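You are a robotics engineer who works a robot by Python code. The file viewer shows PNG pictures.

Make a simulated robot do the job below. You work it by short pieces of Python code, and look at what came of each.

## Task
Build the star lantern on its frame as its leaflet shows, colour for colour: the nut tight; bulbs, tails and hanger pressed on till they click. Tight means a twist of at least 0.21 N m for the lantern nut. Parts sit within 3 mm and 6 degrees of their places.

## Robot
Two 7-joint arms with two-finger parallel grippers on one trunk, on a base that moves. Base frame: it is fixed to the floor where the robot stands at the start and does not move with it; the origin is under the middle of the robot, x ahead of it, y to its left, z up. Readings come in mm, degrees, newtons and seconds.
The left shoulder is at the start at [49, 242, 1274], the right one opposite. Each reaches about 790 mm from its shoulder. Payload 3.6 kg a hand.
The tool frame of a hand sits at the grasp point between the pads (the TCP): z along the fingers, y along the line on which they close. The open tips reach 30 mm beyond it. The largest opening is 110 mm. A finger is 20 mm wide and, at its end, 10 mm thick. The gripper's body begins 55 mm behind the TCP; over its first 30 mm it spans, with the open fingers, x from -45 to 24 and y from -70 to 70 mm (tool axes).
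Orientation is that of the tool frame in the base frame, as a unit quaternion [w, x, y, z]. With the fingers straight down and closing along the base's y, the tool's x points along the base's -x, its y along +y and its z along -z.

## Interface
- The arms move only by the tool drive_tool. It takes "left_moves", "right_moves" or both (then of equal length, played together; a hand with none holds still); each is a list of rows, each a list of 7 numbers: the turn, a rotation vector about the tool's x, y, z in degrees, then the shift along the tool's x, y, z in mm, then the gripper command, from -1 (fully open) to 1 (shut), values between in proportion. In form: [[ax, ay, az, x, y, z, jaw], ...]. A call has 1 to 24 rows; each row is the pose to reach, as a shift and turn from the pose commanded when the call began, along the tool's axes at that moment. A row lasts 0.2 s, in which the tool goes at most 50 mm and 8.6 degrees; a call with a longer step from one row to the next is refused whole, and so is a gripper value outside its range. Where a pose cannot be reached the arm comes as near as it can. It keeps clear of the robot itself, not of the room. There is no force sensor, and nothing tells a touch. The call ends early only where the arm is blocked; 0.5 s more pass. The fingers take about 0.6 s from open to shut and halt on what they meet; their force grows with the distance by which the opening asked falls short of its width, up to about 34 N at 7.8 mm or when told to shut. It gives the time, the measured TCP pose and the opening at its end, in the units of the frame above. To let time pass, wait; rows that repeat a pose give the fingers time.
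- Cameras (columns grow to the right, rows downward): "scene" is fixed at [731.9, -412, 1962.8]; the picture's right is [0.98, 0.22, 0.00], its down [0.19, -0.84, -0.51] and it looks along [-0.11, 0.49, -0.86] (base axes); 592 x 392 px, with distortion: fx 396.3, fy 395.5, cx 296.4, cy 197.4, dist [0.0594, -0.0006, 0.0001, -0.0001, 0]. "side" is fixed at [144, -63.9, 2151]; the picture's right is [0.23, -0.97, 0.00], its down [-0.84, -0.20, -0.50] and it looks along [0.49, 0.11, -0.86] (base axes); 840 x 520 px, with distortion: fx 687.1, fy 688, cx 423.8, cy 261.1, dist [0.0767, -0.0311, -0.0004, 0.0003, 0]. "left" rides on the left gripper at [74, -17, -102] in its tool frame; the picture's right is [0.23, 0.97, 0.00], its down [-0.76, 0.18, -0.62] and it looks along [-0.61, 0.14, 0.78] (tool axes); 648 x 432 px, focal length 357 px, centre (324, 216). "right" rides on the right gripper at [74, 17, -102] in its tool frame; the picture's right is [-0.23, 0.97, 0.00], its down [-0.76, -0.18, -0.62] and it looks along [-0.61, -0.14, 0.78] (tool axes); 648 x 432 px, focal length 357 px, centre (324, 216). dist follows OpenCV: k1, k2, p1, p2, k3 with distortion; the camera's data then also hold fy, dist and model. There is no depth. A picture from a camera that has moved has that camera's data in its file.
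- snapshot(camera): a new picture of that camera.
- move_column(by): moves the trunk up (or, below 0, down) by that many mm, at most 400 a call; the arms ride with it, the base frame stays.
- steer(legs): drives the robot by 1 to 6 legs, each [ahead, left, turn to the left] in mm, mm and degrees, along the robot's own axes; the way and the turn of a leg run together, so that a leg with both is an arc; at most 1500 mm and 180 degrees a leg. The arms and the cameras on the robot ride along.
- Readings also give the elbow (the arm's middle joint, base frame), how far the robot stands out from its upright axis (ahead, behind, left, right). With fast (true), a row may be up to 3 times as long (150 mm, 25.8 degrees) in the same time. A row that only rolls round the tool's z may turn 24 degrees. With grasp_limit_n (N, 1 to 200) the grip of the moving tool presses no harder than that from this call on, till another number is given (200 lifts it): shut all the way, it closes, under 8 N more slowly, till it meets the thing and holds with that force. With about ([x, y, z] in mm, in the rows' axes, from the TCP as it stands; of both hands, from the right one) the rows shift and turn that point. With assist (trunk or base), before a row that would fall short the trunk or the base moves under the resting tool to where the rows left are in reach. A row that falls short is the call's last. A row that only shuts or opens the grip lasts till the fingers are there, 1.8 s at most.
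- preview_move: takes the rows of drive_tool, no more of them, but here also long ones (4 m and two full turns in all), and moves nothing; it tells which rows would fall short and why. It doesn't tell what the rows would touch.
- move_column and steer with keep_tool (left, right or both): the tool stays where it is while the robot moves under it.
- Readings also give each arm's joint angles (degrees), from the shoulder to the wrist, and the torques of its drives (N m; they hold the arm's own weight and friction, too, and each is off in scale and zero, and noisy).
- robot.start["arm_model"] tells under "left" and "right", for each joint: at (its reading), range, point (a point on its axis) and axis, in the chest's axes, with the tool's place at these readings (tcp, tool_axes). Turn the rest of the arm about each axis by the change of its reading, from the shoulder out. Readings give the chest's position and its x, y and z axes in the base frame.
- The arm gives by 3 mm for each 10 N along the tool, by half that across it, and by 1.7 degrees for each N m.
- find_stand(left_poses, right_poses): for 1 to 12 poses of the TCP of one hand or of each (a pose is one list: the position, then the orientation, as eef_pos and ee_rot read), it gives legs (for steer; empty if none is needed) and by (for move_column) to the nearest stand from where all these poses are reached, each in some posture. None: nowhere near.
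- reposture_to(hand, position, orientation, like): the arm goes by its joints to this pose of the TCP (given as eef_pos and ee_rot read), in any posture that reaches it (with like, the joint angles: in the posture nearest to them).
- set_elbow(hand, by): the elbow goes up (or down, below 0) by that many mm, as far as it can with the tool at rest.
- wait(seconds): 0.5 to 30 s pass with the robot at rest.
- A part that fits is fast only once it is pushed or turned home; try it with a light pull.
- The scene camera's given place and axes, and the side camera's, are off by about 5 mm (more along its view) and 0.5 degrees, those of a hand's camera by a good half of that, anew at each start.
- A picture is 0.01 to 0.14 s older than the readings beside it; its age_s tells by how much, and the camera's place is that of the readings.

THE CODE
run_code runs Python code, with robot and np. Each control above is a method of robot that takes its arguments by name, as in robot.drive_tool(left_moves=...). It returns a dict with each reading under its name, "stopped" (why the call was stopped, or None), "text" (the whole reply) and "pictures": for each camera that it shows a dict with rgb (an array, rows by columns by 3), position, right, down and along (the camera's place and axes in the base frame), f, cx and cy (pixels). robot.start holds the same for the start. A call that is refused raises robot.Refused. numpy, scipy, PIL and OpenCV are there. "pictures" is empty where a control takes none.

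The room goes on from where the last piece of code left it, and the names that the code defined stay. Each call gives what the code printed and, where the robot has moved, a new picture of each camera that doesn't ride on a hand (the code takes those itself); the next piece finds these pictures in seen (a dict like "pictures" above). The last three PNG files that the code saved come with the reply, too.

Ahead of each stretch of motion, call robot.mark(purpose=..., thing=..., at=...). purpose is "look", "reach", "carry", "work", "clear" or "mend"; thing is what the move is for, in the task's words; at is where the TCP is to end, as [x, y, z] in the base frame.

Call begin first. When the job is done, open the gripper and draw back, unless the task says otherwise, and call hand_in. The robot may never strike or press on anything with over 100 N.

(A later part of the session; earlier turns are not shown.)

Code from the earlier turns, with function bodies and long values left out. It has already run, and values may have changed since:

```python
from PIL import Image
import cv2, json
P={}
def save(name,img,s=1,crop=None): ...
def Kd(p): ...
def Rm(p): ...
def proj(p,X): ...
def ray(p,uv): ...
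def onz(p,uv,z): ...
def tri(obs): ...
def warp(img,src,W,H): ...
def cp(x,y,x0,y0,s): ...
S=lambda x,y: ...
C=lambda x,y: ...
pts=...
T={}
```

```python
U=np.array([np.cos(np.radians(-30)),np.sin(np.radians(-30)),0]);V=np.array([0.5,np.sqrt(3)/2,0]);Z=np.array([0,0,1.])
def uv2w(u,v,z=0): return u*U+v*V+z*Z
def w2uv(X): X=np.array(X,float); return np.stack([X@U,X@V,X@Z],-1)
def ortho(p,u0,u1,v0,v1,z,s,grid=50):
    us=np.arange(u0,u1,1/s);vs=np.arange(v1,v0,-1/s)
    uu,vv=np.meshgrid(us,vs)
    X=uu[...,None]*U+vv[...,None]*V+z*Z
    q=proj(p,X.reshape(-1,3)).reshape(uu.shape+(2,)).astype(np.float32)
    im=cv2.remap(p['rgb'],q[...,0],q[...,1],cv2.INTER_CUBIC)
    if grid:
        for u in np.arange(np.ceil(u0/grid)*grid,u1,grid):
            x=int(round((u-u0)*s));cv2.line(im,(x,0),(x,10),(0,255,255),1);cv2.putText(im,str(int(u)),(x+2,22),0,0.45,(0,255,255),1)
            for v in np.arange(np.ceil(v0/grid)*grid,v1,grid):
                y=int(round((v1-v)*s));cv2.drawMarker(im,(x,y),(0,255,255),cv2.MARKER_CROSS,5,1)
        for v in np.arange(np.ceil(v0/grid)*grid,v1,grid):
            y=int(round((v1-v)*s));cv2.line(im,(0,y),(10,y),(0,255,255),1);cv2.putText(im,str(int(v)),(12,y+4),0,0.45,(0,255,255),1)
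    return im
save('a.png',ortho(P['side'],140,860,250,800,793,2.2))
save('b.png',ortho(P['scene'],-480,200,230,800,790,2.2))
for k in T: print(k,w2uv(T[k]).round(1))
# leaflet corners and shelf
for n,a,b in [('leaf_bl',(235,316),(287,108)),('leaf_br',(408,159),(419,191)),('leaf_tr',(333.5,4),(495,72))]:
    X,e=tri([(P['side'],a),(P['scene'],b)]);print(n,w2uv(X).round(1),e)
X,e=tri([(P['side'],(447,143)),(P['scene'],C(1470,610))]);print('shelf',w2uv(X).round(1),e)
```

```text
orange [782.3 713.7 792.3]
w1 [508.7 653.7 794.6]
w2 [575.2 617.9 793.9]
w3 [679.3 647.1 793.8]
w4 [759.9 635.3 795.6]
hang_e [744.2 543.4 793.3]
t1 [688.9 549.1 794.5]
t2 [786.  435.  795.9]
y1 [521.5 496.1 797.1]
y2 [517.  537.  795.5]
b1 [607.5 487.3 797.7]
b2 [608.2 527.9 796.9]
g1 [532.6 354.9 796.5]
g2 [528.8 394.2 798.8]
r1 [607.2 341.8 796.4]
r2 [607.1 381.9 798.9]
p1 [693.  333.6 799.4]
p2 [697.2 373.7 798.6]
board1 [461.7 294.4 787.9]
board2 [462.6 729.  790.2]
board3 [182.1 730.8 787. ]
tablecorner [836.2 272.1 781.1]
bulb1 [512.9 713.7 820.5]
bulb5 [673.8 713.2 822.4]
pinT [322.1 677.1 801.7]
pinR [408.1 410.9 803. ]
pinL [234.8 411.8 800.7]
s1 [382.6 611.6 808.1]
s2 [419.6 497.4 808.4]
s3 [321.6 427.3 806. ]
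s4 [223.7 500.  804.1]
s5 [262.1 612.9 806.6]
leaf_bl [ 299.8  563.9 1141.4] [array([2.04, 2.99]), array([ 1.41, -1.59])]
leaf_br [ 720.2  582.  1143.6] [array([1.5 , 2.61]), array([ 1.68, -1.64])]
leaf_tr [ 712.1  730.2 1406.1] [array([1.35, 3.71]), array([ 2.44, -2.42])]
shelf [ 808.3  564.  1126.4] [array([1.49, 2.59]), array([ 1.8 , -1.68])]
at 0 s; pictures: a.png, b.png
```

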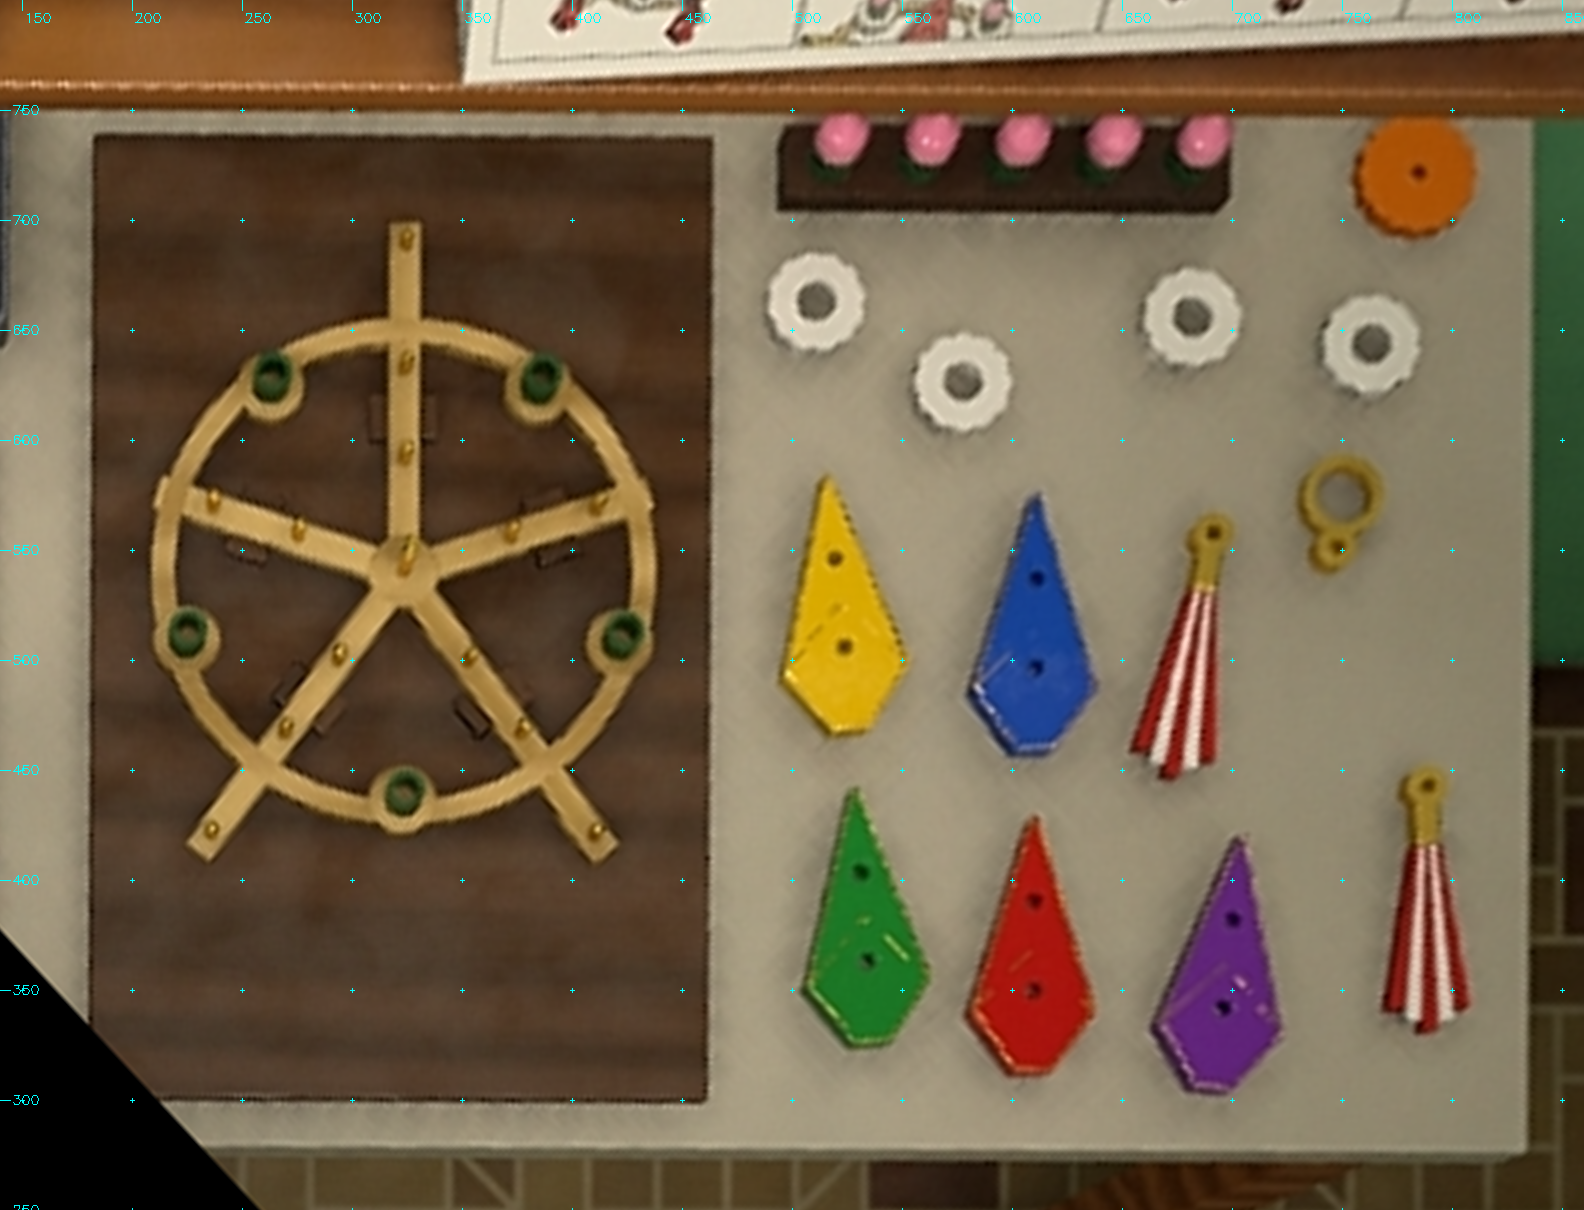

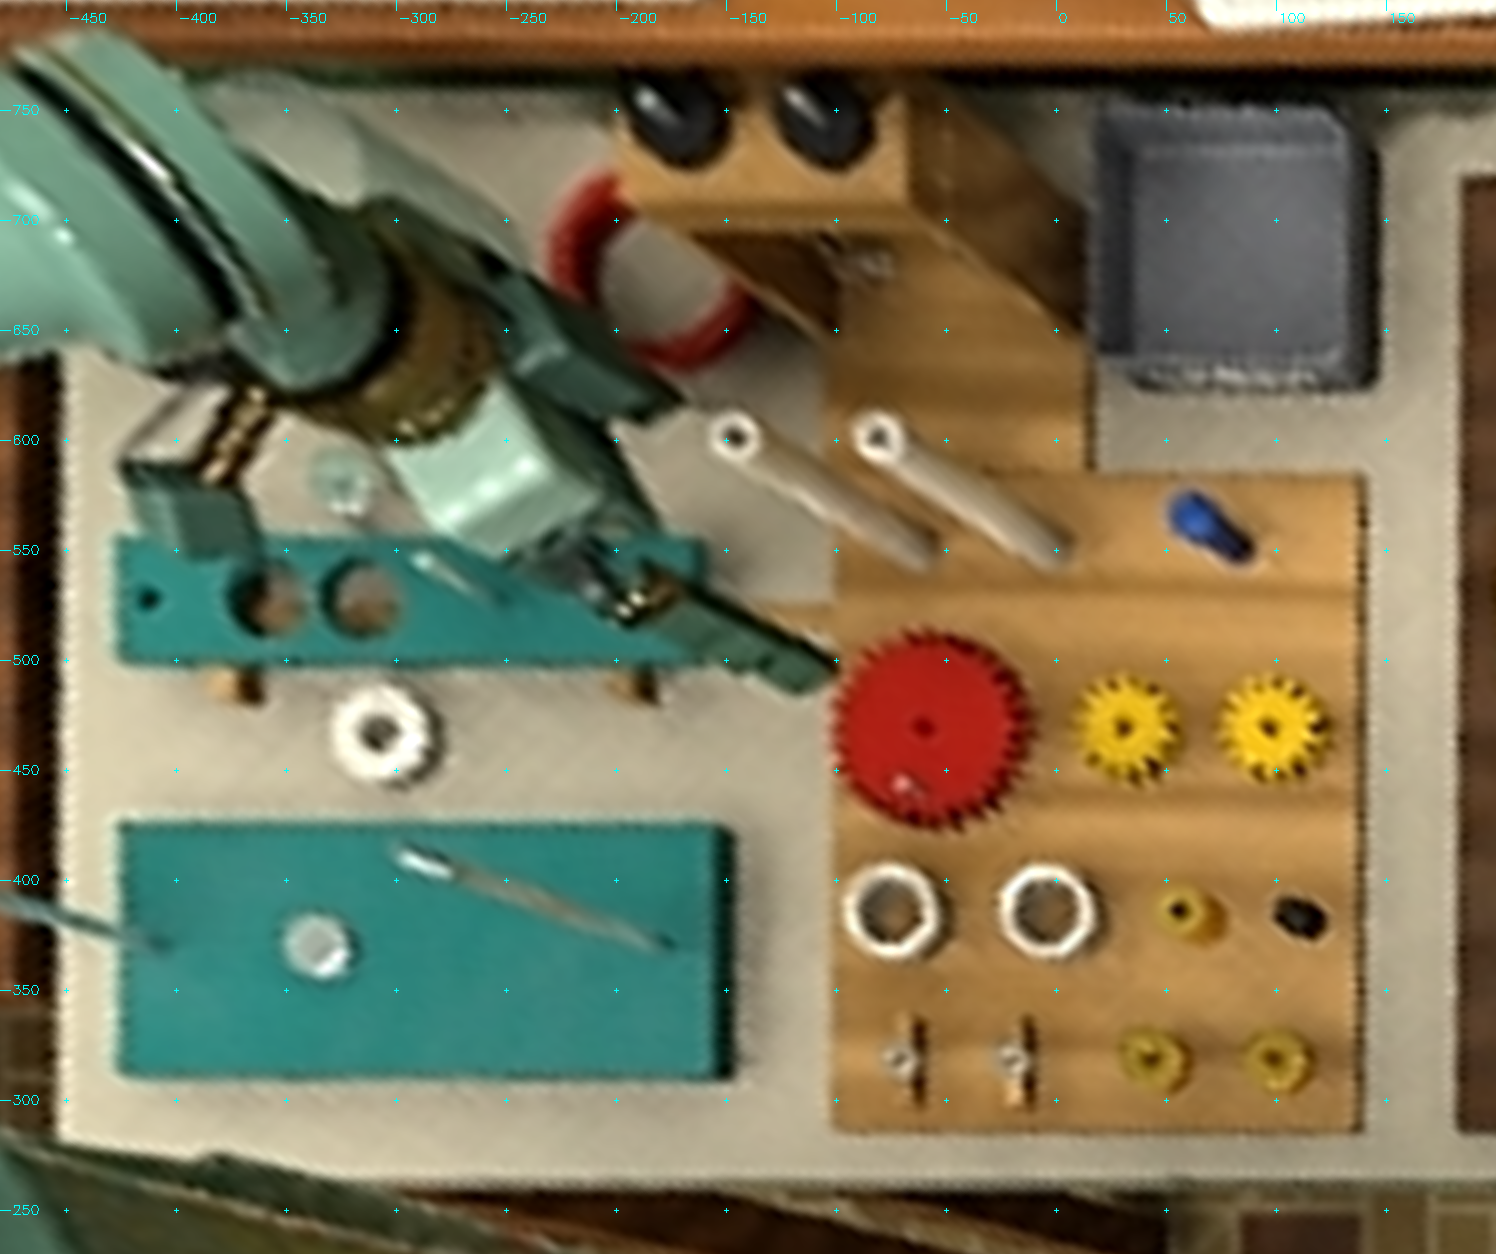

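```python
from scipy.spatial.transform import Rotation as Ro
def q2R(q): return Ro.from_quat([q[1],q[2],q[3],q[0]]).as_matrix()
def R2q(R):
    q=Ro.from_matrix(R).as_quat(); return [float(q[3]),float(q[0]),float(q[1]),float(q[2])]
def Rdown(phi,tilt=0):
    # phi: heading of the camera's view (-tool x) measured from +v, CCW; tilt: fingers lean toward the heading
    a=np.radians(60+phi); f=np.array([np.cos(a),np.sin(a),0]); l=np.array([-np.sin(a),np.cos(a),0])
    R=np.stack([-f,l,-Z],1)
    return R@Ro.from_euler('y',-tilt,degrees=True).as_matrix()
def pose(u,v,z,phi=0,tilt=0): return list(map(float,uv2w(u,v,z)))+R2q(Rdown(phi,tilt))
im=np.array(Image.fromarray(P['scene']['rgb']).resize((592*3,392*3),Image.LANCZOS))
def poly(im,p,X,s,col,x0=0,y0=0,th=1):
    q=(proj(p,X)-[x0,y0]+0.5)*s-0.5
    cv2.polylines(im,[np.int32(np.round(q*8))],False,col,th,cv2.LINE_AA,3)
t=np.linspace(0,2*np.pi,60)
def circ(c,r): return np.array(c)+np.stack([r*np.cos(t),r*np.sin(t),0*t],1)
for z,r,col in [(0,270,(255,0,0)),(250,270,(255,255,0)),(780,150,(0,255,255)),(1000,150,(255,0,255)),(1275,150,(255,255,255))]:
    poly(im,P['scene'],circ([0,0,z],r),3,col)
poly(im,P['scene'],[[0,0,0],[0,0,1500]],3,(255,255,255))
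poly(im,P['scene'],circ([240.7,419.1,1197],50),3,(255,0,0))
poly(im,P['scene'],[[240.7,419.1,1007],[240.7,419.1,1247]],3,(255,0,0))
save('a.png',im[:,:1100])
for name,L,Rr in [('far right',None,[pose(782,714,812),pose(322,530,850),pose(513,714,830)]),
   ('panels',None,[pose(693,334,812),pose(322,570,850),pose(522,496,830),pose(322,677,830)]),
   ('left',[pose(-325,581,812),pose(-307,466,812)],None),
   ('left+frame',[pose(-325,581,812),pose(-307,466,812),pose(322,530,850)],None),
   ('all',[pose(-325,581,812),pose(-307,466,812),pose(322,530,850)],[pose(693,334,812),pose(322,570,850),pose(522,496,830)])]:
    kw={}
    if L: kw['left_poses']=L
    if Rr: kw['right_poses']=Rr
    r=robot.find_stand(**kw); print(name,{k:v for k,v in r.items() if k!='pictures'})
```

```text
far right {'stopped': None, 'text': 'legs: [[375.0, 0.0, 0.0], [0.0, 0.0, 60.0]]\nby: -100.0', 'legs': [[375.0, 0.0, 0.0], [0.0, 0.0, 60.0]], 'by': -100.0}
panels {'stopped': None, 'text': 'legs: [[150.0, 75.0, 0.0], [0.0, 0.0, 60.0]]\nby: -100.0', 'legs': [[150.0, 75.0, 0.0], [0.0, 0.0, 60.0]], 'by': -100.0}
left {'stopped': None, 'text': 'legs: []\nby: -100.0', 'legs': [], 'by': -100.0}
left+frame {'stopped': None, 'text': 'legs: []\nby: -100.0', 'legs': [], 'by': -100.0}
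all {'stopped': None, 'text': 'legs: [[225.0, 75.0, 0.0], [0.0, 0.0, 30.0]]\nby: -100.0', 'legs': [[225.0, 75.0, 0.0], [0.0, 0.0, 30.0]], 'by': -100.0}
at 0 s; pictures: scene, side, a.png
```

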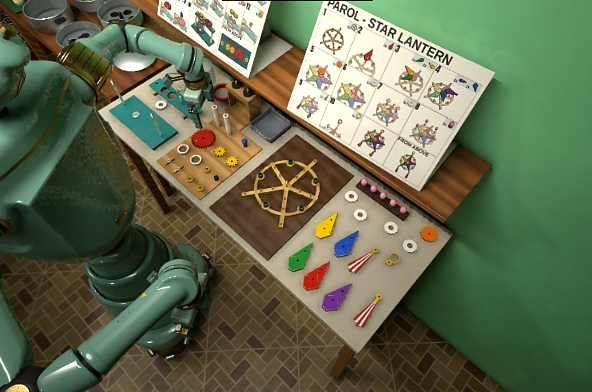

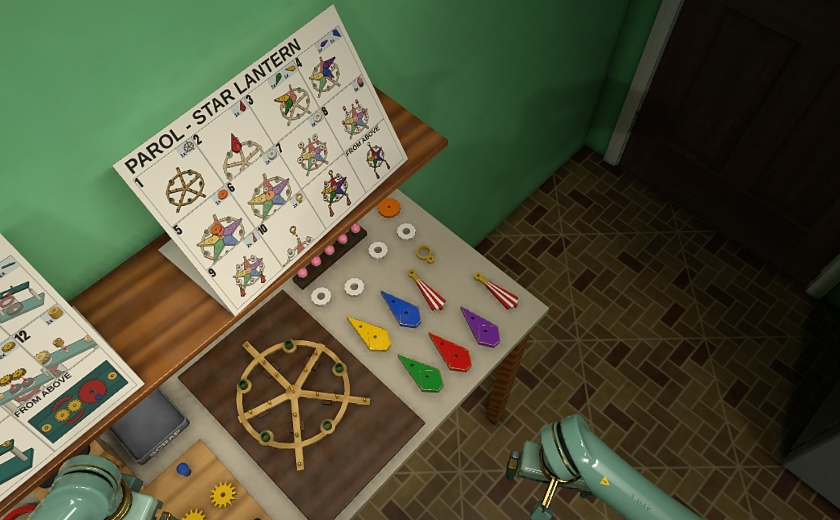

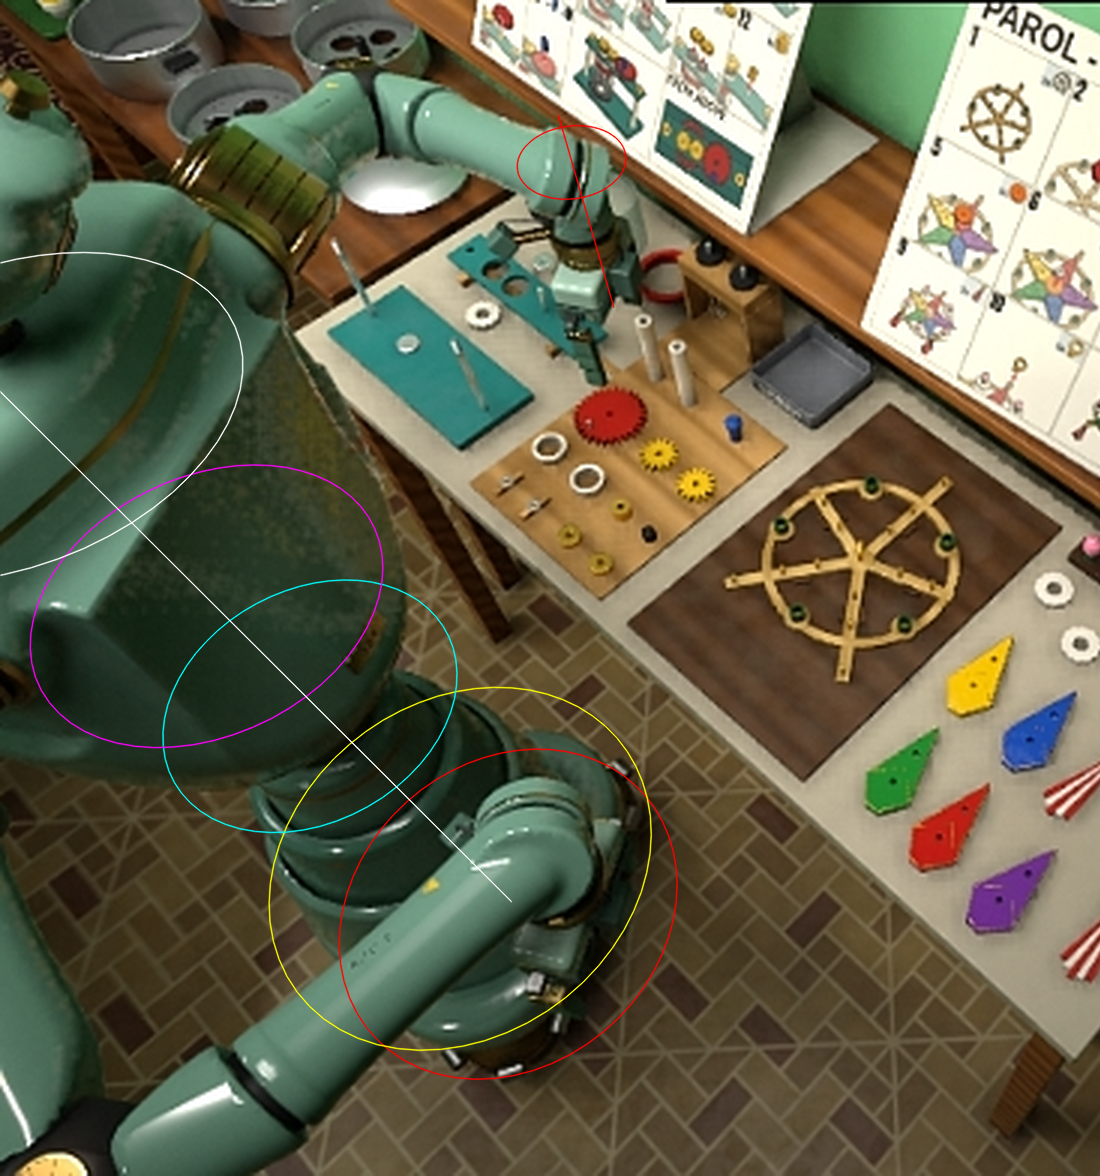

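```python
for c in ['right','left','right']:
    r=robot.snapshot(camera=c); p=r['pictures'][c]
    print({k:v for k,v in r.items() if k not in('pictures',)})
    print(p['position'],p['right'],p['along'])
r=robot.preview_move(right_moves=[[0,0,0,0,0,150,-1],[0,0,0,-300,0,150,-1]])
print({k:v for k,v in r.items() if k!='pictures'})
AM=robot.start['arm_model']
def fk(side,q):
    m=AM[side];R=np.eye(3);tv=np.zeros(3);pts=[];axs=[]
    for i in range(7):
        a=np.array(m['axis'][i]);a=a/np.linalg.norm(a);p=np.array(m['point'][i])
        pts.append(R@p+tv);axs.append(R@a)
        Ri=Ro.from_rotvec(a*np.radians(q[i]-m['at'][i])).as_matrix()
        tv=tv+R@(p-Ri@p);R=R@Ri
    Rt=np.array(m['tool_axes']).T
    return R@np.array(m['tcp'])+tv,R@Rt,np.array(pts),np.array(axs)
for s in ['left','right']:
    x,R,pts,axs=fk(s,np.zeros(7));print(s,x.round(1),R.round(2),pts.round(1),axs.round(3))
```

```text
{'stopped': None, 'text': 'taken', 'taken': ''}
[ 369.5 -188.4 1106.5] [ 2.278e-01  9.737e-01 -4.000e-04] [ 0.6059 -0.1421 -0.7828]
{'stopped': None, 'text': 'taken', 'taken': ''}
[ 165.3  402.4 1108.2] [-2.265e-01  9.740e-01 -2.000e-04] [ 0.6075  0.1411 -0.7816]
{'stopped': None, 'text': 'taken', 'taken': ''}
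[ 369.5 -188.4 1106.5] [ 2.278e-01  9.737e-01 -4.000e-04] [ 0.6059 -0.1421 -0.7828]
{'stopped': None, 'text': 'right hand would fall short: row 2 (row 2: joint 7 at its end (1 is at the shoulder); short by 160.0 mm and 0.0 degrees; the last pose is in reach with the trunk moved by -300.0 mm; with assist the robot looks for a place from which the rows are in reach)', 'right hand would fall short': 'row 2 (row 2: joint 7 at its end (1 is at the shoulder); short by 160.0 mm and 0.0 degrees; the last pose is in reach with the trunk moved by -300.0 mm; with assist the robot looks for a place from which the rows are in reach)'}
left [  19.7  241.7 -789.8] [[-1. -0.  0.]
 [ 0.  1.  0.]
 [-0.  0. -1.]] [[ 1.960e+01  1.736e+02  2.000e-01]
 [ 1.950e+01  2.416e+02  3.000e-01]
 [ 1.950e+01  2.415e+02 -9.340e+01]
 [ 4.880e+01  2.416e+02 -3.117e+02]
 [ 1.970e+01  2.416e+02 -4.039e+02]
 [ 1.960e+01  2.416e+02 -5.997e+02]
 [ 1.960e+01  2.416e+02 -6.547e+02]] [[ 0.    -1.    -0.   ]
 [ 1.     0.     0.   ]
 [-0.    -0.     1.   ]
 [ 0.    -1.    -0.   ]
 [-0.    -0.     1.   ]
 [-0.    -0.866  0.5  ]
 [-0.    -0.     1.   ]]
right [  19.8 -241.7 -789.8] [[-1. -0.  0.]
 [-0.  1.  0.]
 [-0.  0. -1.]] [[ 1.960e+01 -1.738e+02  2.000e-01]
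 [ 1.960e+01 -2.418e+02  2.000e-01]
 [ 1.960e+01 -2.418e+02 -9.340e+01]
 [ 4.880e+01 -2.418e+02 -3.118e+02]
 [ 1.970e+01 -2.418e+02 -4.040e+02]
 [ 1.980e+01 -2.417e+02 -5.998e+02]
 [ 1.990e+01 -2.417e+02 -6.548e+02]] [[ 0.    -1.    -0.   ]
 [-1.     0.    -0.   ]
 [ 0.     0.    -1.   ]
 [ 0.    -1.    -0.   ]
 [ 0.     0.    -1.   ]
 [ 0.    -0.866 -0.5  ]
 [ 0.     0.    -1.   ]]
at 0 s; pictures: scene, side
```

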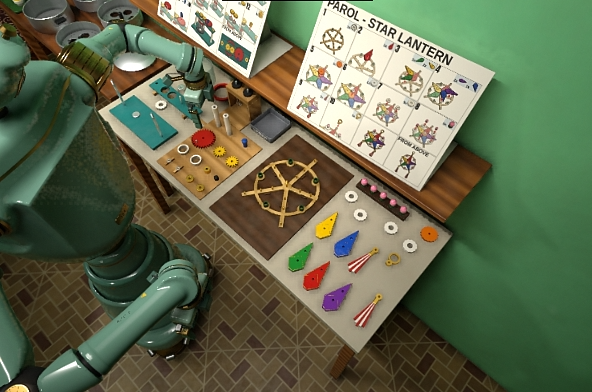

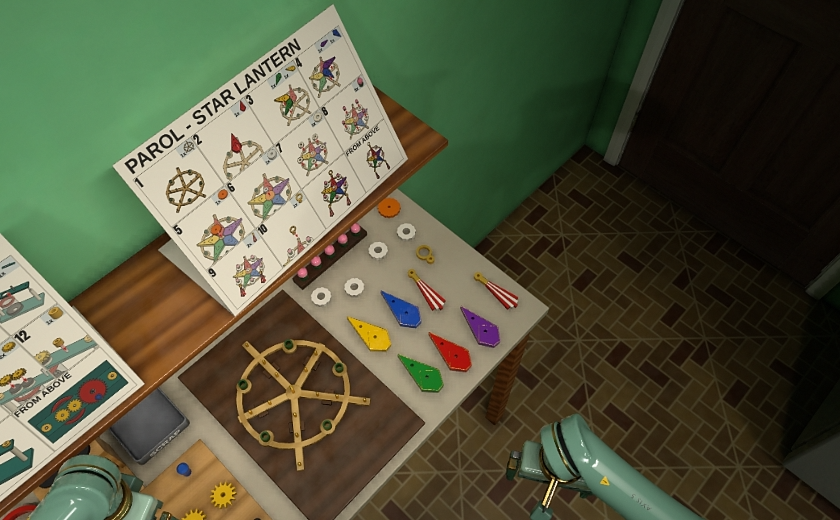

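```python
from scipy.optimize import least_squares
Z0={s:fk(s,np.zeros(7)) for s in ['left','right']}
def rot(a,d):
    a=a/np.linalg.norm(a);K=np.array([[0,-a[2],a[1]],[a[2],0,-a[0]],[-a[1],a[0],0]]);th=np.radians(d)
    return np.eye(3)+np.sin(th)*K+(1-np.cos(th))*K@K
def sub1(a,p,q):
    p=p-a*(a@p);q=q-a*(a@q);return np.degrees(np.arctan2(a@np.cross(p,q),p@q))
def sub2(a1,a2,p,q):
    c=a1@a2;al=(c*(a2@p)-a1@q)/(c*c-1);be=(c*(a1@q)-a2@p)/(c*c-1);n=np.cross(a1,a2)
    g2=(p@p-al*al-be*be-2*al*be*c)/(n@n)
    if g2<0: return []
    out=[]
    for g in (np.sqrt(g2),-np.sqrt(g2)):
        z=al*a1+be*a2+g*n;out.append((sub1(a1,z,q),sub1(a2,p,z)))
    return out
def three(A,R):
    out=[]
    for t1,t2 in sub2(A[0],A[1],A[2],R@A[2]):
        R3=(rot(A[0],t1)@rot(A[1],t2)).T@R;p=np.cross(A[2],[.3,.5,.8])
        out.append((t1,t2,sub1(A[2],p,R3@p)))
    return out
def chest(u,v,hd,dz):
    Rb=rot(Z,hd);Rc=Rb@rot(np.array([0,1.,0]),4.6)
    return uv2w(u,v,0)+Rb@np.array([29.5,0,1275.4+dz]),Rc
def ik(side,ch,X,R,psi):
    # psi: 0 elbow straight down, 90 straight out, 180 up
    c,Rc=ch;x=Rc.T@(X-c);Rt=Rc.T@R
    x0,R0,p0,a0=Z0[side];a0=a0/np.linalg.norm(a0,axis=1,keepdims=True)
    Sh=p0[1];E0=p0[3];W0=p0[5];W=x-190.05*Rt[:,2]
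    l1=np.linalg.norm(E0-Sh);l2=np.linalg.norm(W0-E0);d=np.linalg.norm(W-Sh)
    if d>l1+l2-0.5 or d<abs(l1-l2): return []
    n=(W-Sh)/d;dn=Rc.T@(-Z);e1=dn-n*(n@dn);e1/=np.linalg.norm(e1);e2=np.cross(n,e1)*(1 if side=='left' else -1)
    a=(l1*l1-l2*l2+d*d)/(2*d);h=np.sqrt(max(l1*l1-a*a,0))
    E=Sh+a*n+h*(np.cos(np.radians(psi))*e1+np.sin(np.radians(psi))*e2)
    bend=np.degrees(np.arccos((E-Sh)@(W-E)/l1/l2));q4=bend-sub1(a0[3],E0-Sh,W0-E0)
    W1=E0+rot(a0[3],q4)@(W0-E0)
    def fr(a,b):
        a=a/np.linalg.norm(a);c=np.cross(a,b);c/=np.linalg.norm(c);return np.stack([a,c,np.cross(a,c)],1)
    Rs=fr(E-Sh,W-Sh)@fr(E0-Sh,W1-Sh).T
    Rw=(Rs@rot(a0[3],q4)).T@Rt@R0.T
    out=[];rg=np.array(AM[side]['range'])
    for s in three(a0[:3],Rs):
        for w in three(a0[4:],Rw):
            q=np.array([*s,q4,*w]);mg=np.minimum(q-rg[:,0],rg[:,1]-q)
            if mg[:3].min()>-10: out.append((q,mg.min(),c+Rc@E))
    return out
ch0=(np.array(robot.start['chest position']),np.array(robot.start['chest axes']).T)
for psi in range(40,120,10):
    for q,m,E in ik('right',ch0,np.array(robot.start['right_eef_pos']),q2R(robot.start['right_ee_rot']),psi): print(psi,q.round(),round(m),E.round())
def show(side,ch,lst,psis=(45,65,85)):
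    for n,(u,v,z,phi) in lst.items():
        for psi in psis:
            s=ik(side,ch,uv2w(u,v,z),Rdown(phi),psi)
            print(f'{n:8s}',psi,' | '.join(str(q.round().astype(int).tolist()) for q,m,E in s), w2uv(s[0][2]).round() if s else None)
print()
show('right',chest(240,40,60,-150),{'red':(607,335,815,0),'purple':(693,330,815,0),'yellow':(522,490,815,0),'top':(322,572,825,0),'left':(282,543,825,0),'right':(362,543,825,0)})
```

```text
50 [  48.   33.  -42.  107.  119. -152.  114.] 12 [ 251. -396. 1090.]
50 [ 48.  33. -42. 107. 172. 152. 166.] -8 [ 251. -396. 1090.]
60 [  55.   38.  -52.  107.  115. -137.  106.] 27 [ 260. -417. 1121.]
60 [  55.   38.  -52.  107. -169.  137. -177.] -5 [ 260. -417. 1121.]
70 [  63.   42.  -64.  107.  112. -124.  101.] 37 [ 268. -433. 1156.]
70 [  63.   42.  -64.  107. -154.  124. -165.] 7 [ 268. -433. 1156.]
80 [  73.   45.  -77.  107.  112. -112.   97.] 37 [ 277. -442. 1193.]
80 [  73.   45.  -77.  107. -142.  112. -156.] 16 [ 277. -442. 1193.]
90 [  84.   45.  -92.  107.  112. -101.   93.] 37 [ 285. -445. 1231.]
90 [  84.   45.  -92.  107. -131.  101. -149.] 23 [ 285. -445. 1231.]
100 [  95.   44. -105.  107.  112.  -90.   90.] 37 [ 292. -441. 1269.]
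100 [  95.   44. -105.  107. -121.   90. -143.] 29 [ 292. -441. 1269.]
110 [ 105.   41. -118.  107.  114.  -79.   86.] 29 [ 298. -430. 1305.]
110 [ 105.   41. -118.  107. -111.   79. -139.] 29 [ 298. -430. 1305.]
110 [-75. 139.  62. 107. 114. -79.  86.] -9 [ 298. -430. 1305.]
110 [ -75.  139.   62.  107. -111.   79. -139.] -9 [ 298. -430. 1305.]

red      45 [-4, 40, 10, 131, 123, -165, 97] | [-4, 40, 10, 131, 152, 165, 127] [685.  83. 886.]
red      65 [-6, 57, 2, 131, 106, -130, 81] | [-6, 57, 2, 131, -168, 130, 167] [745.  86. 954.]
red      85 [-3, 75, -11, 131, 99, -105, 76] | [-3, 75, -11, 131, -147, 105, -170] [ 782.  106. 1034.]
purple   45 [-8, 40, 25, 122, 117, -159, 74] | [-8, 40, 25, 122, 158, 159, 115] | [172, 140, -155, 122, 117, -159, 74] | [172, 140, -155, 122, 158, 159, 115] [692.  63. 893.]
purple   65 [-18, 56, 22, 122, 106, -128, 61] | [-18, 56, 22, 122, -165, 128, 150] [745.  49. 959.]
purple   85 [-33, 71, 24, 122, 102, -103, 56] | [-33, 71, 24, 122, -143, 103, 171] | [147, 109, -156, 122, 102, -103, 56] | [147, 109, -156, 122, -143, 103, 171] [ 781.   56. 1037.]
yellow   45 [36, 35, -28, 103, 107, -147, 92] | [36, 35, -28, 103, 167, 147, 153] [651. 248. 913.]
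yellow   65 [48, 47, -49, 103, 105, -123, 85] | [48, 47, -49, 103, -161, 123, 179] [696. 261. 972.]
yellow   85 [70, 54, -79, 103, 105, -102, 80] | [70, 54, -79, 103, -138, 102, -163] [ 717.  279. 1042.]
top      45 [60, 9, -51, 72, 94, -132, 93] | [60, 9, -51, 72, 177, 132, 176] [507. 356. 961.]
top      65 [70, 14, -69, 72, 102, -117, 91] | [70, 14, -69, 72, -156, 117, -167] [ 533.  374. 1004.]
top      85 [81, 16, -89, 72, 110, -100, 87] | [81, 16, -89, 72, -132, 100, -155] [ 542.  388. 1054.]
left     45 [59, 6, -54, 76, 96, -135, 102] | [59, 6, -54, 76, 176, 135, -178] [491. 352. 954.]
left     65 [69, 11, -72, 76, 102, -118, 99] | [69, 11, -72, 76, -157, 118, -160] [ 517.  374. 1000.]
left     85 [81, 13, -90, 76, 109, -101, 95] | [81, 13, -90, 76, -133, 101, -147] [ 525.  391. 1053.]
right    45 [54, 16, -48, 85, 100, -140, 100] | [54, 16, -48, 85, 173, 140, 173] [549. 335. 942.]
right    65 [66, 23, -67, 85, 104, -120, 96] | [66, 23, -67, 85, -158, 120, -166] [581. 355. 992.]
right    85 [80, 26, -88, 85, 109, -101, 91] | [80, 26, -88, 85, -134, 101, -152] [ 593.  373. 1051.]
at 0 s; pictures: none, as the robot has not moved
```

```python
X,e=tri([(P['side'],(785,462)),(P['right'],(136,184))]);print('cabinet corner',X.round(),w2uv(X).round(),e)
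# first calibration check with the hand cameras
Lp=lambda x,y:cp(x,y,0,0,2)
for n,obs in {'gear1':[(P['left'],Lp(460,272)),(P['side'],cp(212,1259,170,180,4)),(P['scene'],C(191,247))],
 'sock4':[(P['left'],Lp(358,466)),(P['side'],S(380,1026)),(P['scene'],C(364,331))],
 'g1':[(P['right'],Lp(1203,397)),(P['side'],S(1028,786)),(P['scene'],C(586,843))],
 'board1':[(P['right'],Lp(1205,228)),(P['side'],S(1020,970)),(P['scene'],C(409,842))]}.items():
    X,e=tri(obs);print(n,w2uv(X).round(1),e)
def twist(cur,tgt):
    # cur: x,y,heading ; tgt: u,v,heading
    d=uv2w(tgt[0],tgt[1])[:2]-np.array(cur[:2]);d=rot(Z,-cur[2])[:2,:2]@d;th=np.radians(tgt[2]-cur[2])
    A=np.eye(2) if abs(th)<1e-6 else np.array([[np.sin(th),-(1-np.cos(th))],[1-np.cos(th),np.sin(th)]])/th
    a=np.linalg.solve(A,d);return [float(a[0]),float(a[1]),float(tgt[2]-cur[2])]
def sweep(cur,leg,pts,n=6):
    for s in np.linspace(1e-6,1,n+1):
        th=np.radians(leg[2])*s+1e-9;A=np.array([[np.sin(th),-(1-np.cos(th))],[1-np.cos(th),np.sin(th)]])/th
        d=np.array(cur[:2])+rot(Z,cur[2])[:2,:2]@A@np.array(leg[:2])*s
        out=[w2uv(np.r_[d,0])[:2].round().tolist()]
        for p in pts:
            q=rot(Z,np.degrees(th))@(np.array(p)-np.r_[cur[:2],0])+np.r_[d,0];out.append(w2uv(q).round().tolist())
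        print(out)
cur=robot.start['robot x, y, heading'];leg=twist(cur,(235,50,60));print(leg)
sweep(cur,leg,[robot.start['left_eef_pos'],robot.start['left_elbow'],[290,-365,1040]])
for psi in (70,80,90):
    for q,m,E in ik('right',ch0,np.array([290,-365,1040.]),Rdown(-60),psi): print(psi,q.round(),round(m),E.round())
show('right',chest(235,50,60,-120),{'hover':(600,340,920,0),'red':(607,355,815,0),'purple':(693,345,815,180),'blue':(607,500,815,180),'top':(322,593,825,0),'yel':(262,549,825,72),'grn':(285,479,825,144),'blu':(359,479,825,36),'pur':(382,549,825,108)},psis=(60,80))
```

```text
cabinet corner [ 896. -981.   63.] [1266. -402.   63.] [array([0.81, 2.29]), array([1.43, 1.41])]
gear1 [105.  470.1 808.9] [array([3.1 , 0.12]), array([4.82, 2.34]), array([ 0.87, -2.  ])]
sock4 [228.4 492.2 821.6] [array([ 3.4, -0.5]), array([5.29, 1.72]), array([ 0.58, -2.33])]
g1 [533.6 352.4 808.3] [array([-0.27, -2.89]), array([3.66, 1.15]), array([ 1.37, -2.38])]
board1 [462.7 293.1 799. ] [array([-2.14, -2.58]), array([3.16, 0.99]), array([ 1.27, -2.41])]
[169.22550515921986, -186.12188869004137, 60.2]
[[0.0, -1.0], [-1.0, 483.0, 1007.0], [-283.0, 436.0, 1153.0], [434.0, -171.0, 1040.0]]
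[[41.0, -10.0], [-45.0, 466.0, 1007.0], [-314.0, 371.0, 1153.0], [498.0, -102.0, 1040.0]]
[[83.0, -12.0], [-84.0, 442.0, 1007.0], [-333.0, 301.0, 1153.0], [548.0, -24.0, 1040.0]]
[[124.0, -7.0], [-119.0, 411.0, 1007.0], [-340.0, 229.0, 1153.0], [585.0, 63.0, 1040.0]]
[[164.0, 5.0], [-149.0, 375.0, 1007.0], [-334.0, 157.0, 1153.0], [606.0, 155.0, 1040.0]]
[[202.0, 25.0], [-171.0, 334.0, 1007.0], [-315.0, 87.0, 1153.0], [610.0, 248.0, 1040.0]]
[[235.0, 50.0], [-186.0, 289.0, 1007.0], [-285.0, 21.0, 1153.0], [598.0, 341.0, 1040.0]]
70 [  -1.   68.    7.  137.  125. -135.   93.] 7 [  66. -533. 1158.]
70 [  -1.   68.    7.  137. -155.  135.  173.] -1 [  66. -533. 1158.]
80 [  -4.   77.    5.  137.  119. -119.   86.] 7 [  67. -548. 1202.]
80 [  -4.   77.    5.  137. -142.  119. -176.] -4 [  67. -548. 1202.]
90 [ -10.   86.    7.  137.  115. -106.   80.] 7 [  72. -555. 1248.]
90 [ -10.   86.    7.  137. -132.  106. -167.] 5 [  72. -555. 1248.]
hover    60 [1, 59, 9, 137, 137, -154, 105] | [1, 59, 9, 137, -175, 154, 154] [747. 118. 996.]
hover    80 [-5, 77, 6, 137, 119, -119, 85] | [-5, 77, 6, 137, -142, 119, -176] [ 781.  116. 1082.]
red      60 [-6, 51, 1, 126, 99, -130, 75] | [-6, 51, 1, 126, -175, 130, 161] [720.  93. 957.]
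red      80 [-2, 68, -13, 126, 95, -106, 72] | [-2, 68, -13, 126, -153, 106, -176] [ 764.  113. 1030.]
purple   60 [-15, 50, 19, 118, 99, -128, -124] | [-15, 50, 19, 118, -172, 128, -35] [721.  60. 961.]
purple   80 [-24, 66, 15, 118, 97, -105, -127] | [-24, 66, 15, 118, -149, 105, -14] [ 764.   66. 1033.]
blue     60 [34, 49, -31, 95, 98, -122, -114] | [34, 49, -31, 95, -166, 122, -18] [702. 228. 979.]
blue     80 [51, 59, -59, 95, 101, -102, -117] | [51, 59, -59, 95, -143, 102, -1] [ 732.  241. 1041.]
top      60 [66, 12, -65, 66, 95, -114, 84] | [66, 12, -65, 66, -161, 114, -171] [ 515.  377. 1014.]
top      80 [76, 15, -85, 66, 104, -100, 82] | [76, 15, -85, 66, -137, 100, -160] [ 527.  393. 1058.]
yel      60 [65, 8, -69, 73, 96, -117, 25] | [65, 8, -69, 73, -162, 117, 127] [ 493.  375. 1006.]
yel      80 [76, 10, -87, 73, 104, -101, 22] | [76, 10, -87, 73, -139, 101, 140] [ 504.  395. 1055.]
grn      60 [59, 17, -70, 95, 99, -123, -32] | [59, 17, -70, 95, -166, 124, 62] [544. 353. 984.]
grn      80 [74, 20, -89, 95, 102, -104, -36] | [74, 20, -89, 95, -143, 104, 79] [ 556.  382. 1046.]
blu      60 [54, 28, -63, 102, 101, -126, 71] | [54, 28, -63, 102, -168, 126, 162] [602. 326. 977.]
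blu      80 [71, 32, -85, 102, 102, -105, 67] | [71, 32, -85, 102, -144, 105, -179] [ 619.  355. 1044.]
pur      60 [59, 25, -61, 86, 98, -121, -17] | [59, 25, -61, 86, -165, 121, 81] [586. 345. 993.]
pur      80 [73, 29, -83, 86, 103, -102, -20] | [73, 29, -83, 86, -141, 102, 96] [ 604.  366. 1050.]
at 0 s; pictures: none, as the robot has not moved
```

```python
LOG=[];PICS=[]
def st(r,side='right'):
    global last
    if 'right_eef_pos' in r: last=r;LOG.append({k:v for k,v in r.items() if k not in('pictures','text')})
    R=q2R(r[side+'_ee_rot']);f=-R[:,0];phi=np.degrees(np.arctan2(f[1],f[0]))-60
    print(side,'t',r['t'],'stop',r['stopped'],'tcp',w2uv(r[side+'_eef_pos']).round(1),'phi',round((phi+100)%360-100,2),'zax',np.degrees(w2uv(R[:,2])[:2]).round(2),'w',r[side+'_grip_width'],'q',r[side+'_joint angles'],'elb',w2uv(r[side+'_elbow']).round())
def body(r):
    b=r['robot x, y, heading'];print('base',w2uv([b[0],b[1],0])[:2].round(1),b[2],'chest',w2uv(r['chest position']).round(1),np.round(r['chest axes'][2],3),r['trunk travel left (down, up)'],r['stands out'])
robot.mark(purpose='reach',thing='red star point',at=uv2w(607,355,825).round().tolist())
r=robot.reposture_to(hand='right',position=[320,-365,1040],orientation=R2q(Rdown(-60)),like=[5,77,-5,132,117,-117,86])
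st(r);body(r)
```

```text
right t 5.2 stop None tcp [ 459.7 -156.  1039.1] phi -60.0 zax [-0.07  0.36] w 109.7 q [17.9, 77.8, -16.7, 131.3, 118.4, -117.1, 83.2] elb [ 354. -427. 1211.]
base [ 0.3 -0.7] -0.2 chest [  26.1   13.4 1275.4] [0.08  0.    0.997] [-389.0, 374.0] [372.0, 270.0, 595.0, 618.0]
at 5 s; pictures: scene, side
```

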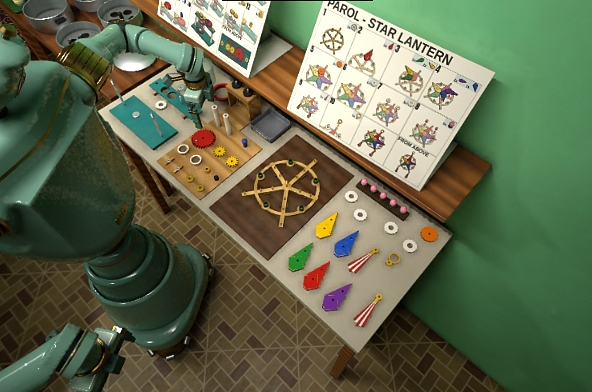

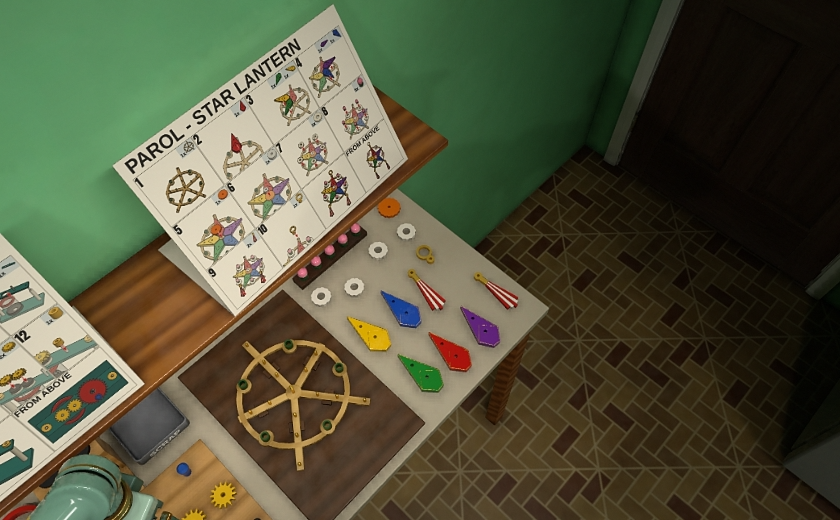

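```python
def snap(c='right',tag=''):
    p=robot.snapshot(camera=c)['pictures'][c]
    p=dict(p);p['cam']=c;p['tag']=tag
    if c in('left','right'):
        p['tcp']=np.array(last[c+'_eef_pos']);p['Rt']=q2R(last[c+'_ee_rot']);p['w']=last[c+'_grip_width']
    PICS.append(p);print('pic',len(PICS)-1,c,tag);return p
leg=twist(last['robot x, y, heading'],(235,50,60))
r=robot.steer(legs=[leg]);st(r);st(r,'left');body(r)
p=snap('right','high');save('r.png',p['rgb'],2)
p=snap('left','high');save('l.png',p['rgb'],2)
```

```text
right t 8.5 stop None tcp [ 600.4  371.1 1039.9] phi 0.26 zax [-0.26  0.01] w 109.7 q [18.0, 77.8, -16.9, 131.3, 118.5, -117.2, 83.2] elb [ 783.  144. 1209.]
left t 8.5 stop None tcp [-182.9  289.4 1005.6] phi 0.0 zax [0. 0.] w 109.7 q [-36.4, 59.6, 37.2, 137.5, 113.6, -126.3, 70.6] elb [-283.   22. 1151.]
base [234.2  47.7] 60.1 chest [ 236.8   78.8 1274.4] [0.04  0.07  0.997] [-389.0, 375.0] [372.0, 295.0, 595.0, 619.0]
pic 0 right high
pic 1 left high
at 9 s; pictures: scene, side, r.png, l.png
```

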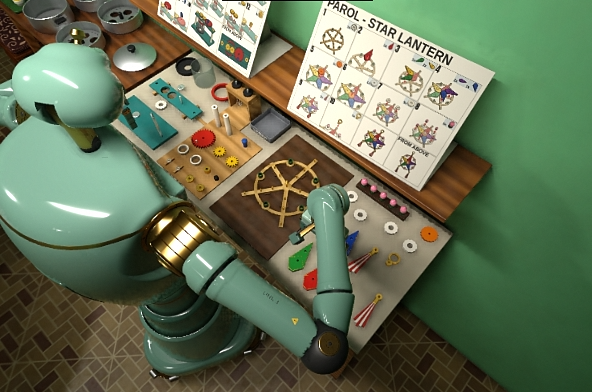

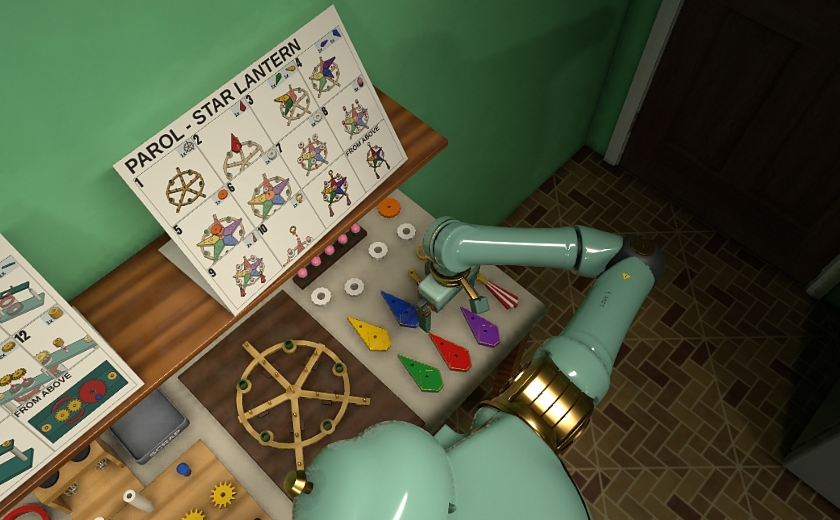

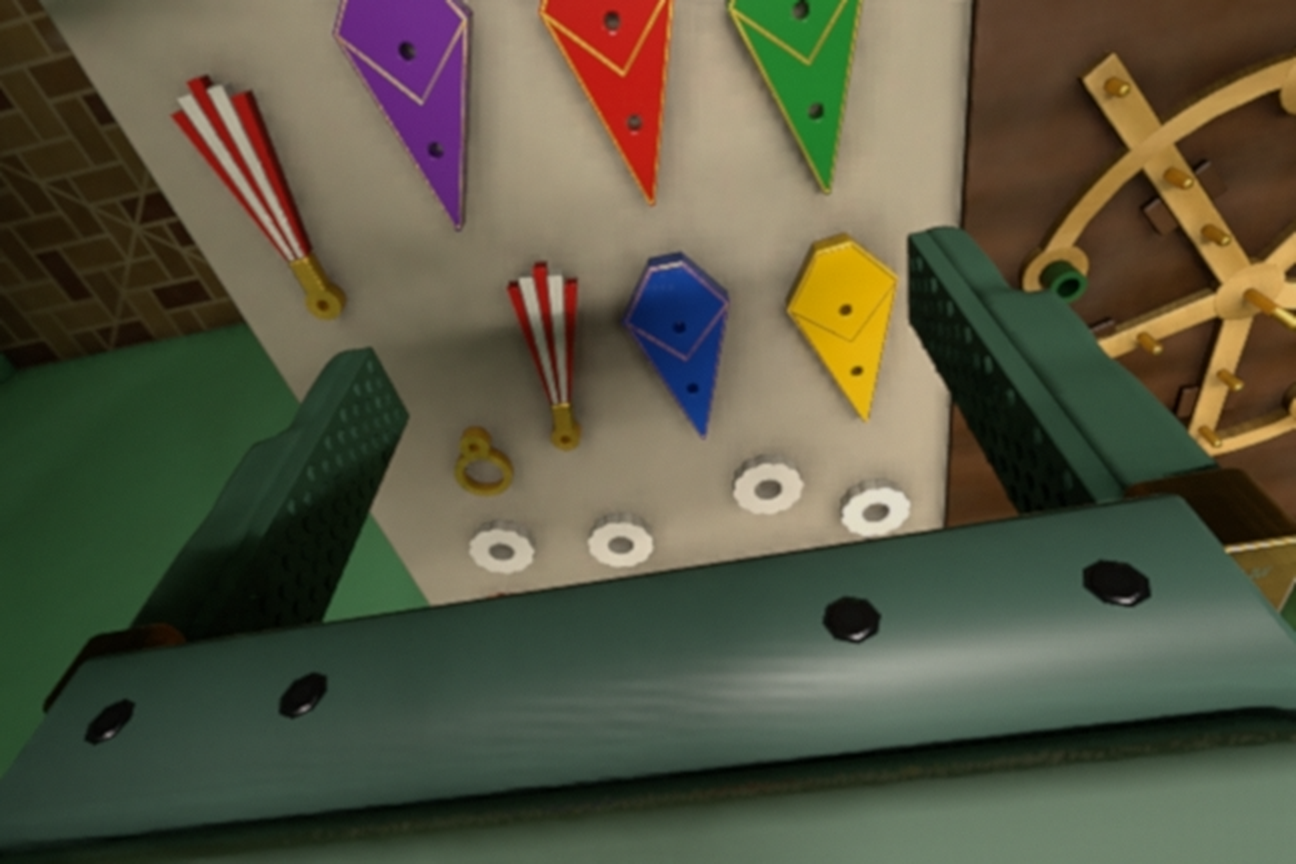

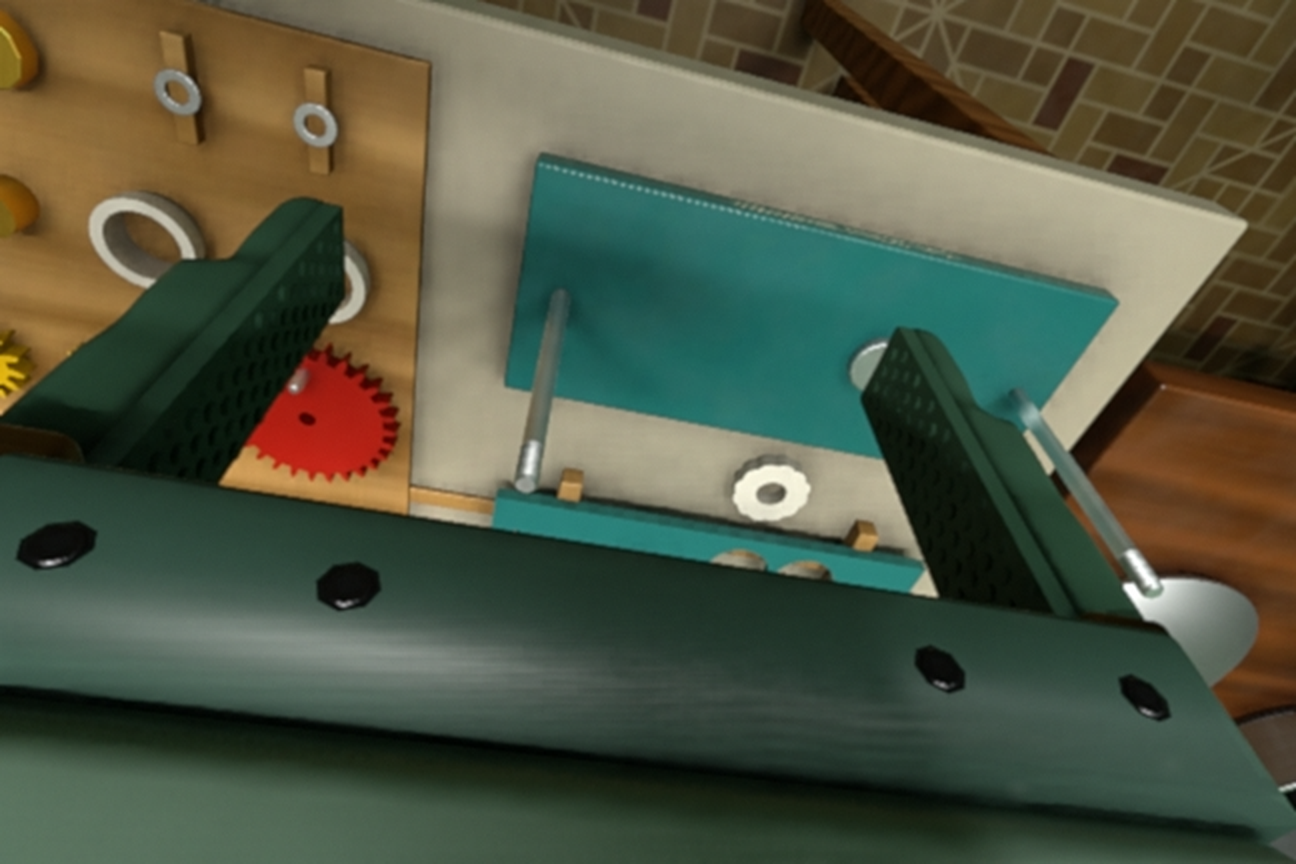

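```python
for i in (0,1):
    p=PICS[i];print(p['Rt'].T@(p['position']-p['tcp']),(Rm(p)@p['Rt']).round(4))
for c in('left','right'):
    p=P[c];Rt=q2R(robot.start[c+'_ee_rot']);print(c,Rt.T@(p['position']-robot.start[c+'_eef_pos']),(Rm(p)@Rt).round(4))
o=P['scene']['position']
for uv in [(122,213),(133,205),(128,225)]:
    v=ray(P['scene'],uv)[0];print('chest front',o+v*(-o[1]/v[1]))
for n,obs in {'posttop':[(PICS[1],Lp(526,484)),(P['scene'],cp(428,520,90,40,7))],'postbase':[(PICS[1],Lp(560,298)),(P['scene'],cp(503,677,90,40,7))],'ros':[(PICS[1],Lp(771,492)),(P['scene'],cp(495,453,90,40,7))],'corner':[(PICS[1],Lp(1246,224)),(P['scene'],cp(57,497,90,40,7))]}.items():
    X,e=tri(obs);print(n,w2uv(X).round(1),e)
P2={c:snap(c,'standA') for c in('scene','side')}
save('a.png',P2['scene']['rgb'],7,(110,20,300,160))
```

```text
[  73.77230468   15.51953923 -100.05224118] [[-0.228   0.9737  0.0014]
 [-0.7611 -0.1773 -0.624 ]
 [-0.6073 -0.1433  0.7814]]
[  71.60879159  -16.16882703 -102.8       ] [[ 2.268e-01  9.739e-01 -5.000e-04]
 [-7.620e-01  1.771e-01 -6.228e-01]
 [-6.065e-01  1.416e-01  7.824e-01]]
left [  75.33259707  -17.00146519 -100.8       ] [[ 2.304e-01  9.731e-01  2.000e-04]
 [-7.606e-01  1.802e-01 -6.237e-01]
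 [-6.070e-01  1.435e-01  7.817e-01]]
right [  73.3   17.  -102.4] [[-2.278e-01  9.737e-01  4.000e-04]
 [-7.622e-01 -1.781e-01 -6.223e-01]
 [-6.059e-01 -1.421e-01  7.828e-01]]
chest front [1.37783006e+02 5.68434189e-14 9.69073878e+02]
chest front [ 196.27667139    0.         1037.77255284]
chest front [123.64058009   0.         887.05311061]
posttop [-160.2  367.5  938.5] [array([ -3.62, -14.36]), array([ 0.23, -2.75])]
postbase [-160.9  369.8  813.8] [array([-0.5 , -9.03]), array([ 0.89, -1.98])]
ros [-290.3  461.8  816.3] [array([-2.47, -6.26]), array([-0.14, -1.96])]
corner [-529.6  297.4  721.4] [array([-1.09,  1.13]), array([-0.34,  0.16])]
pic 2 scene standA
pic 3 side standA
at 9 s; pictures: a.png
```

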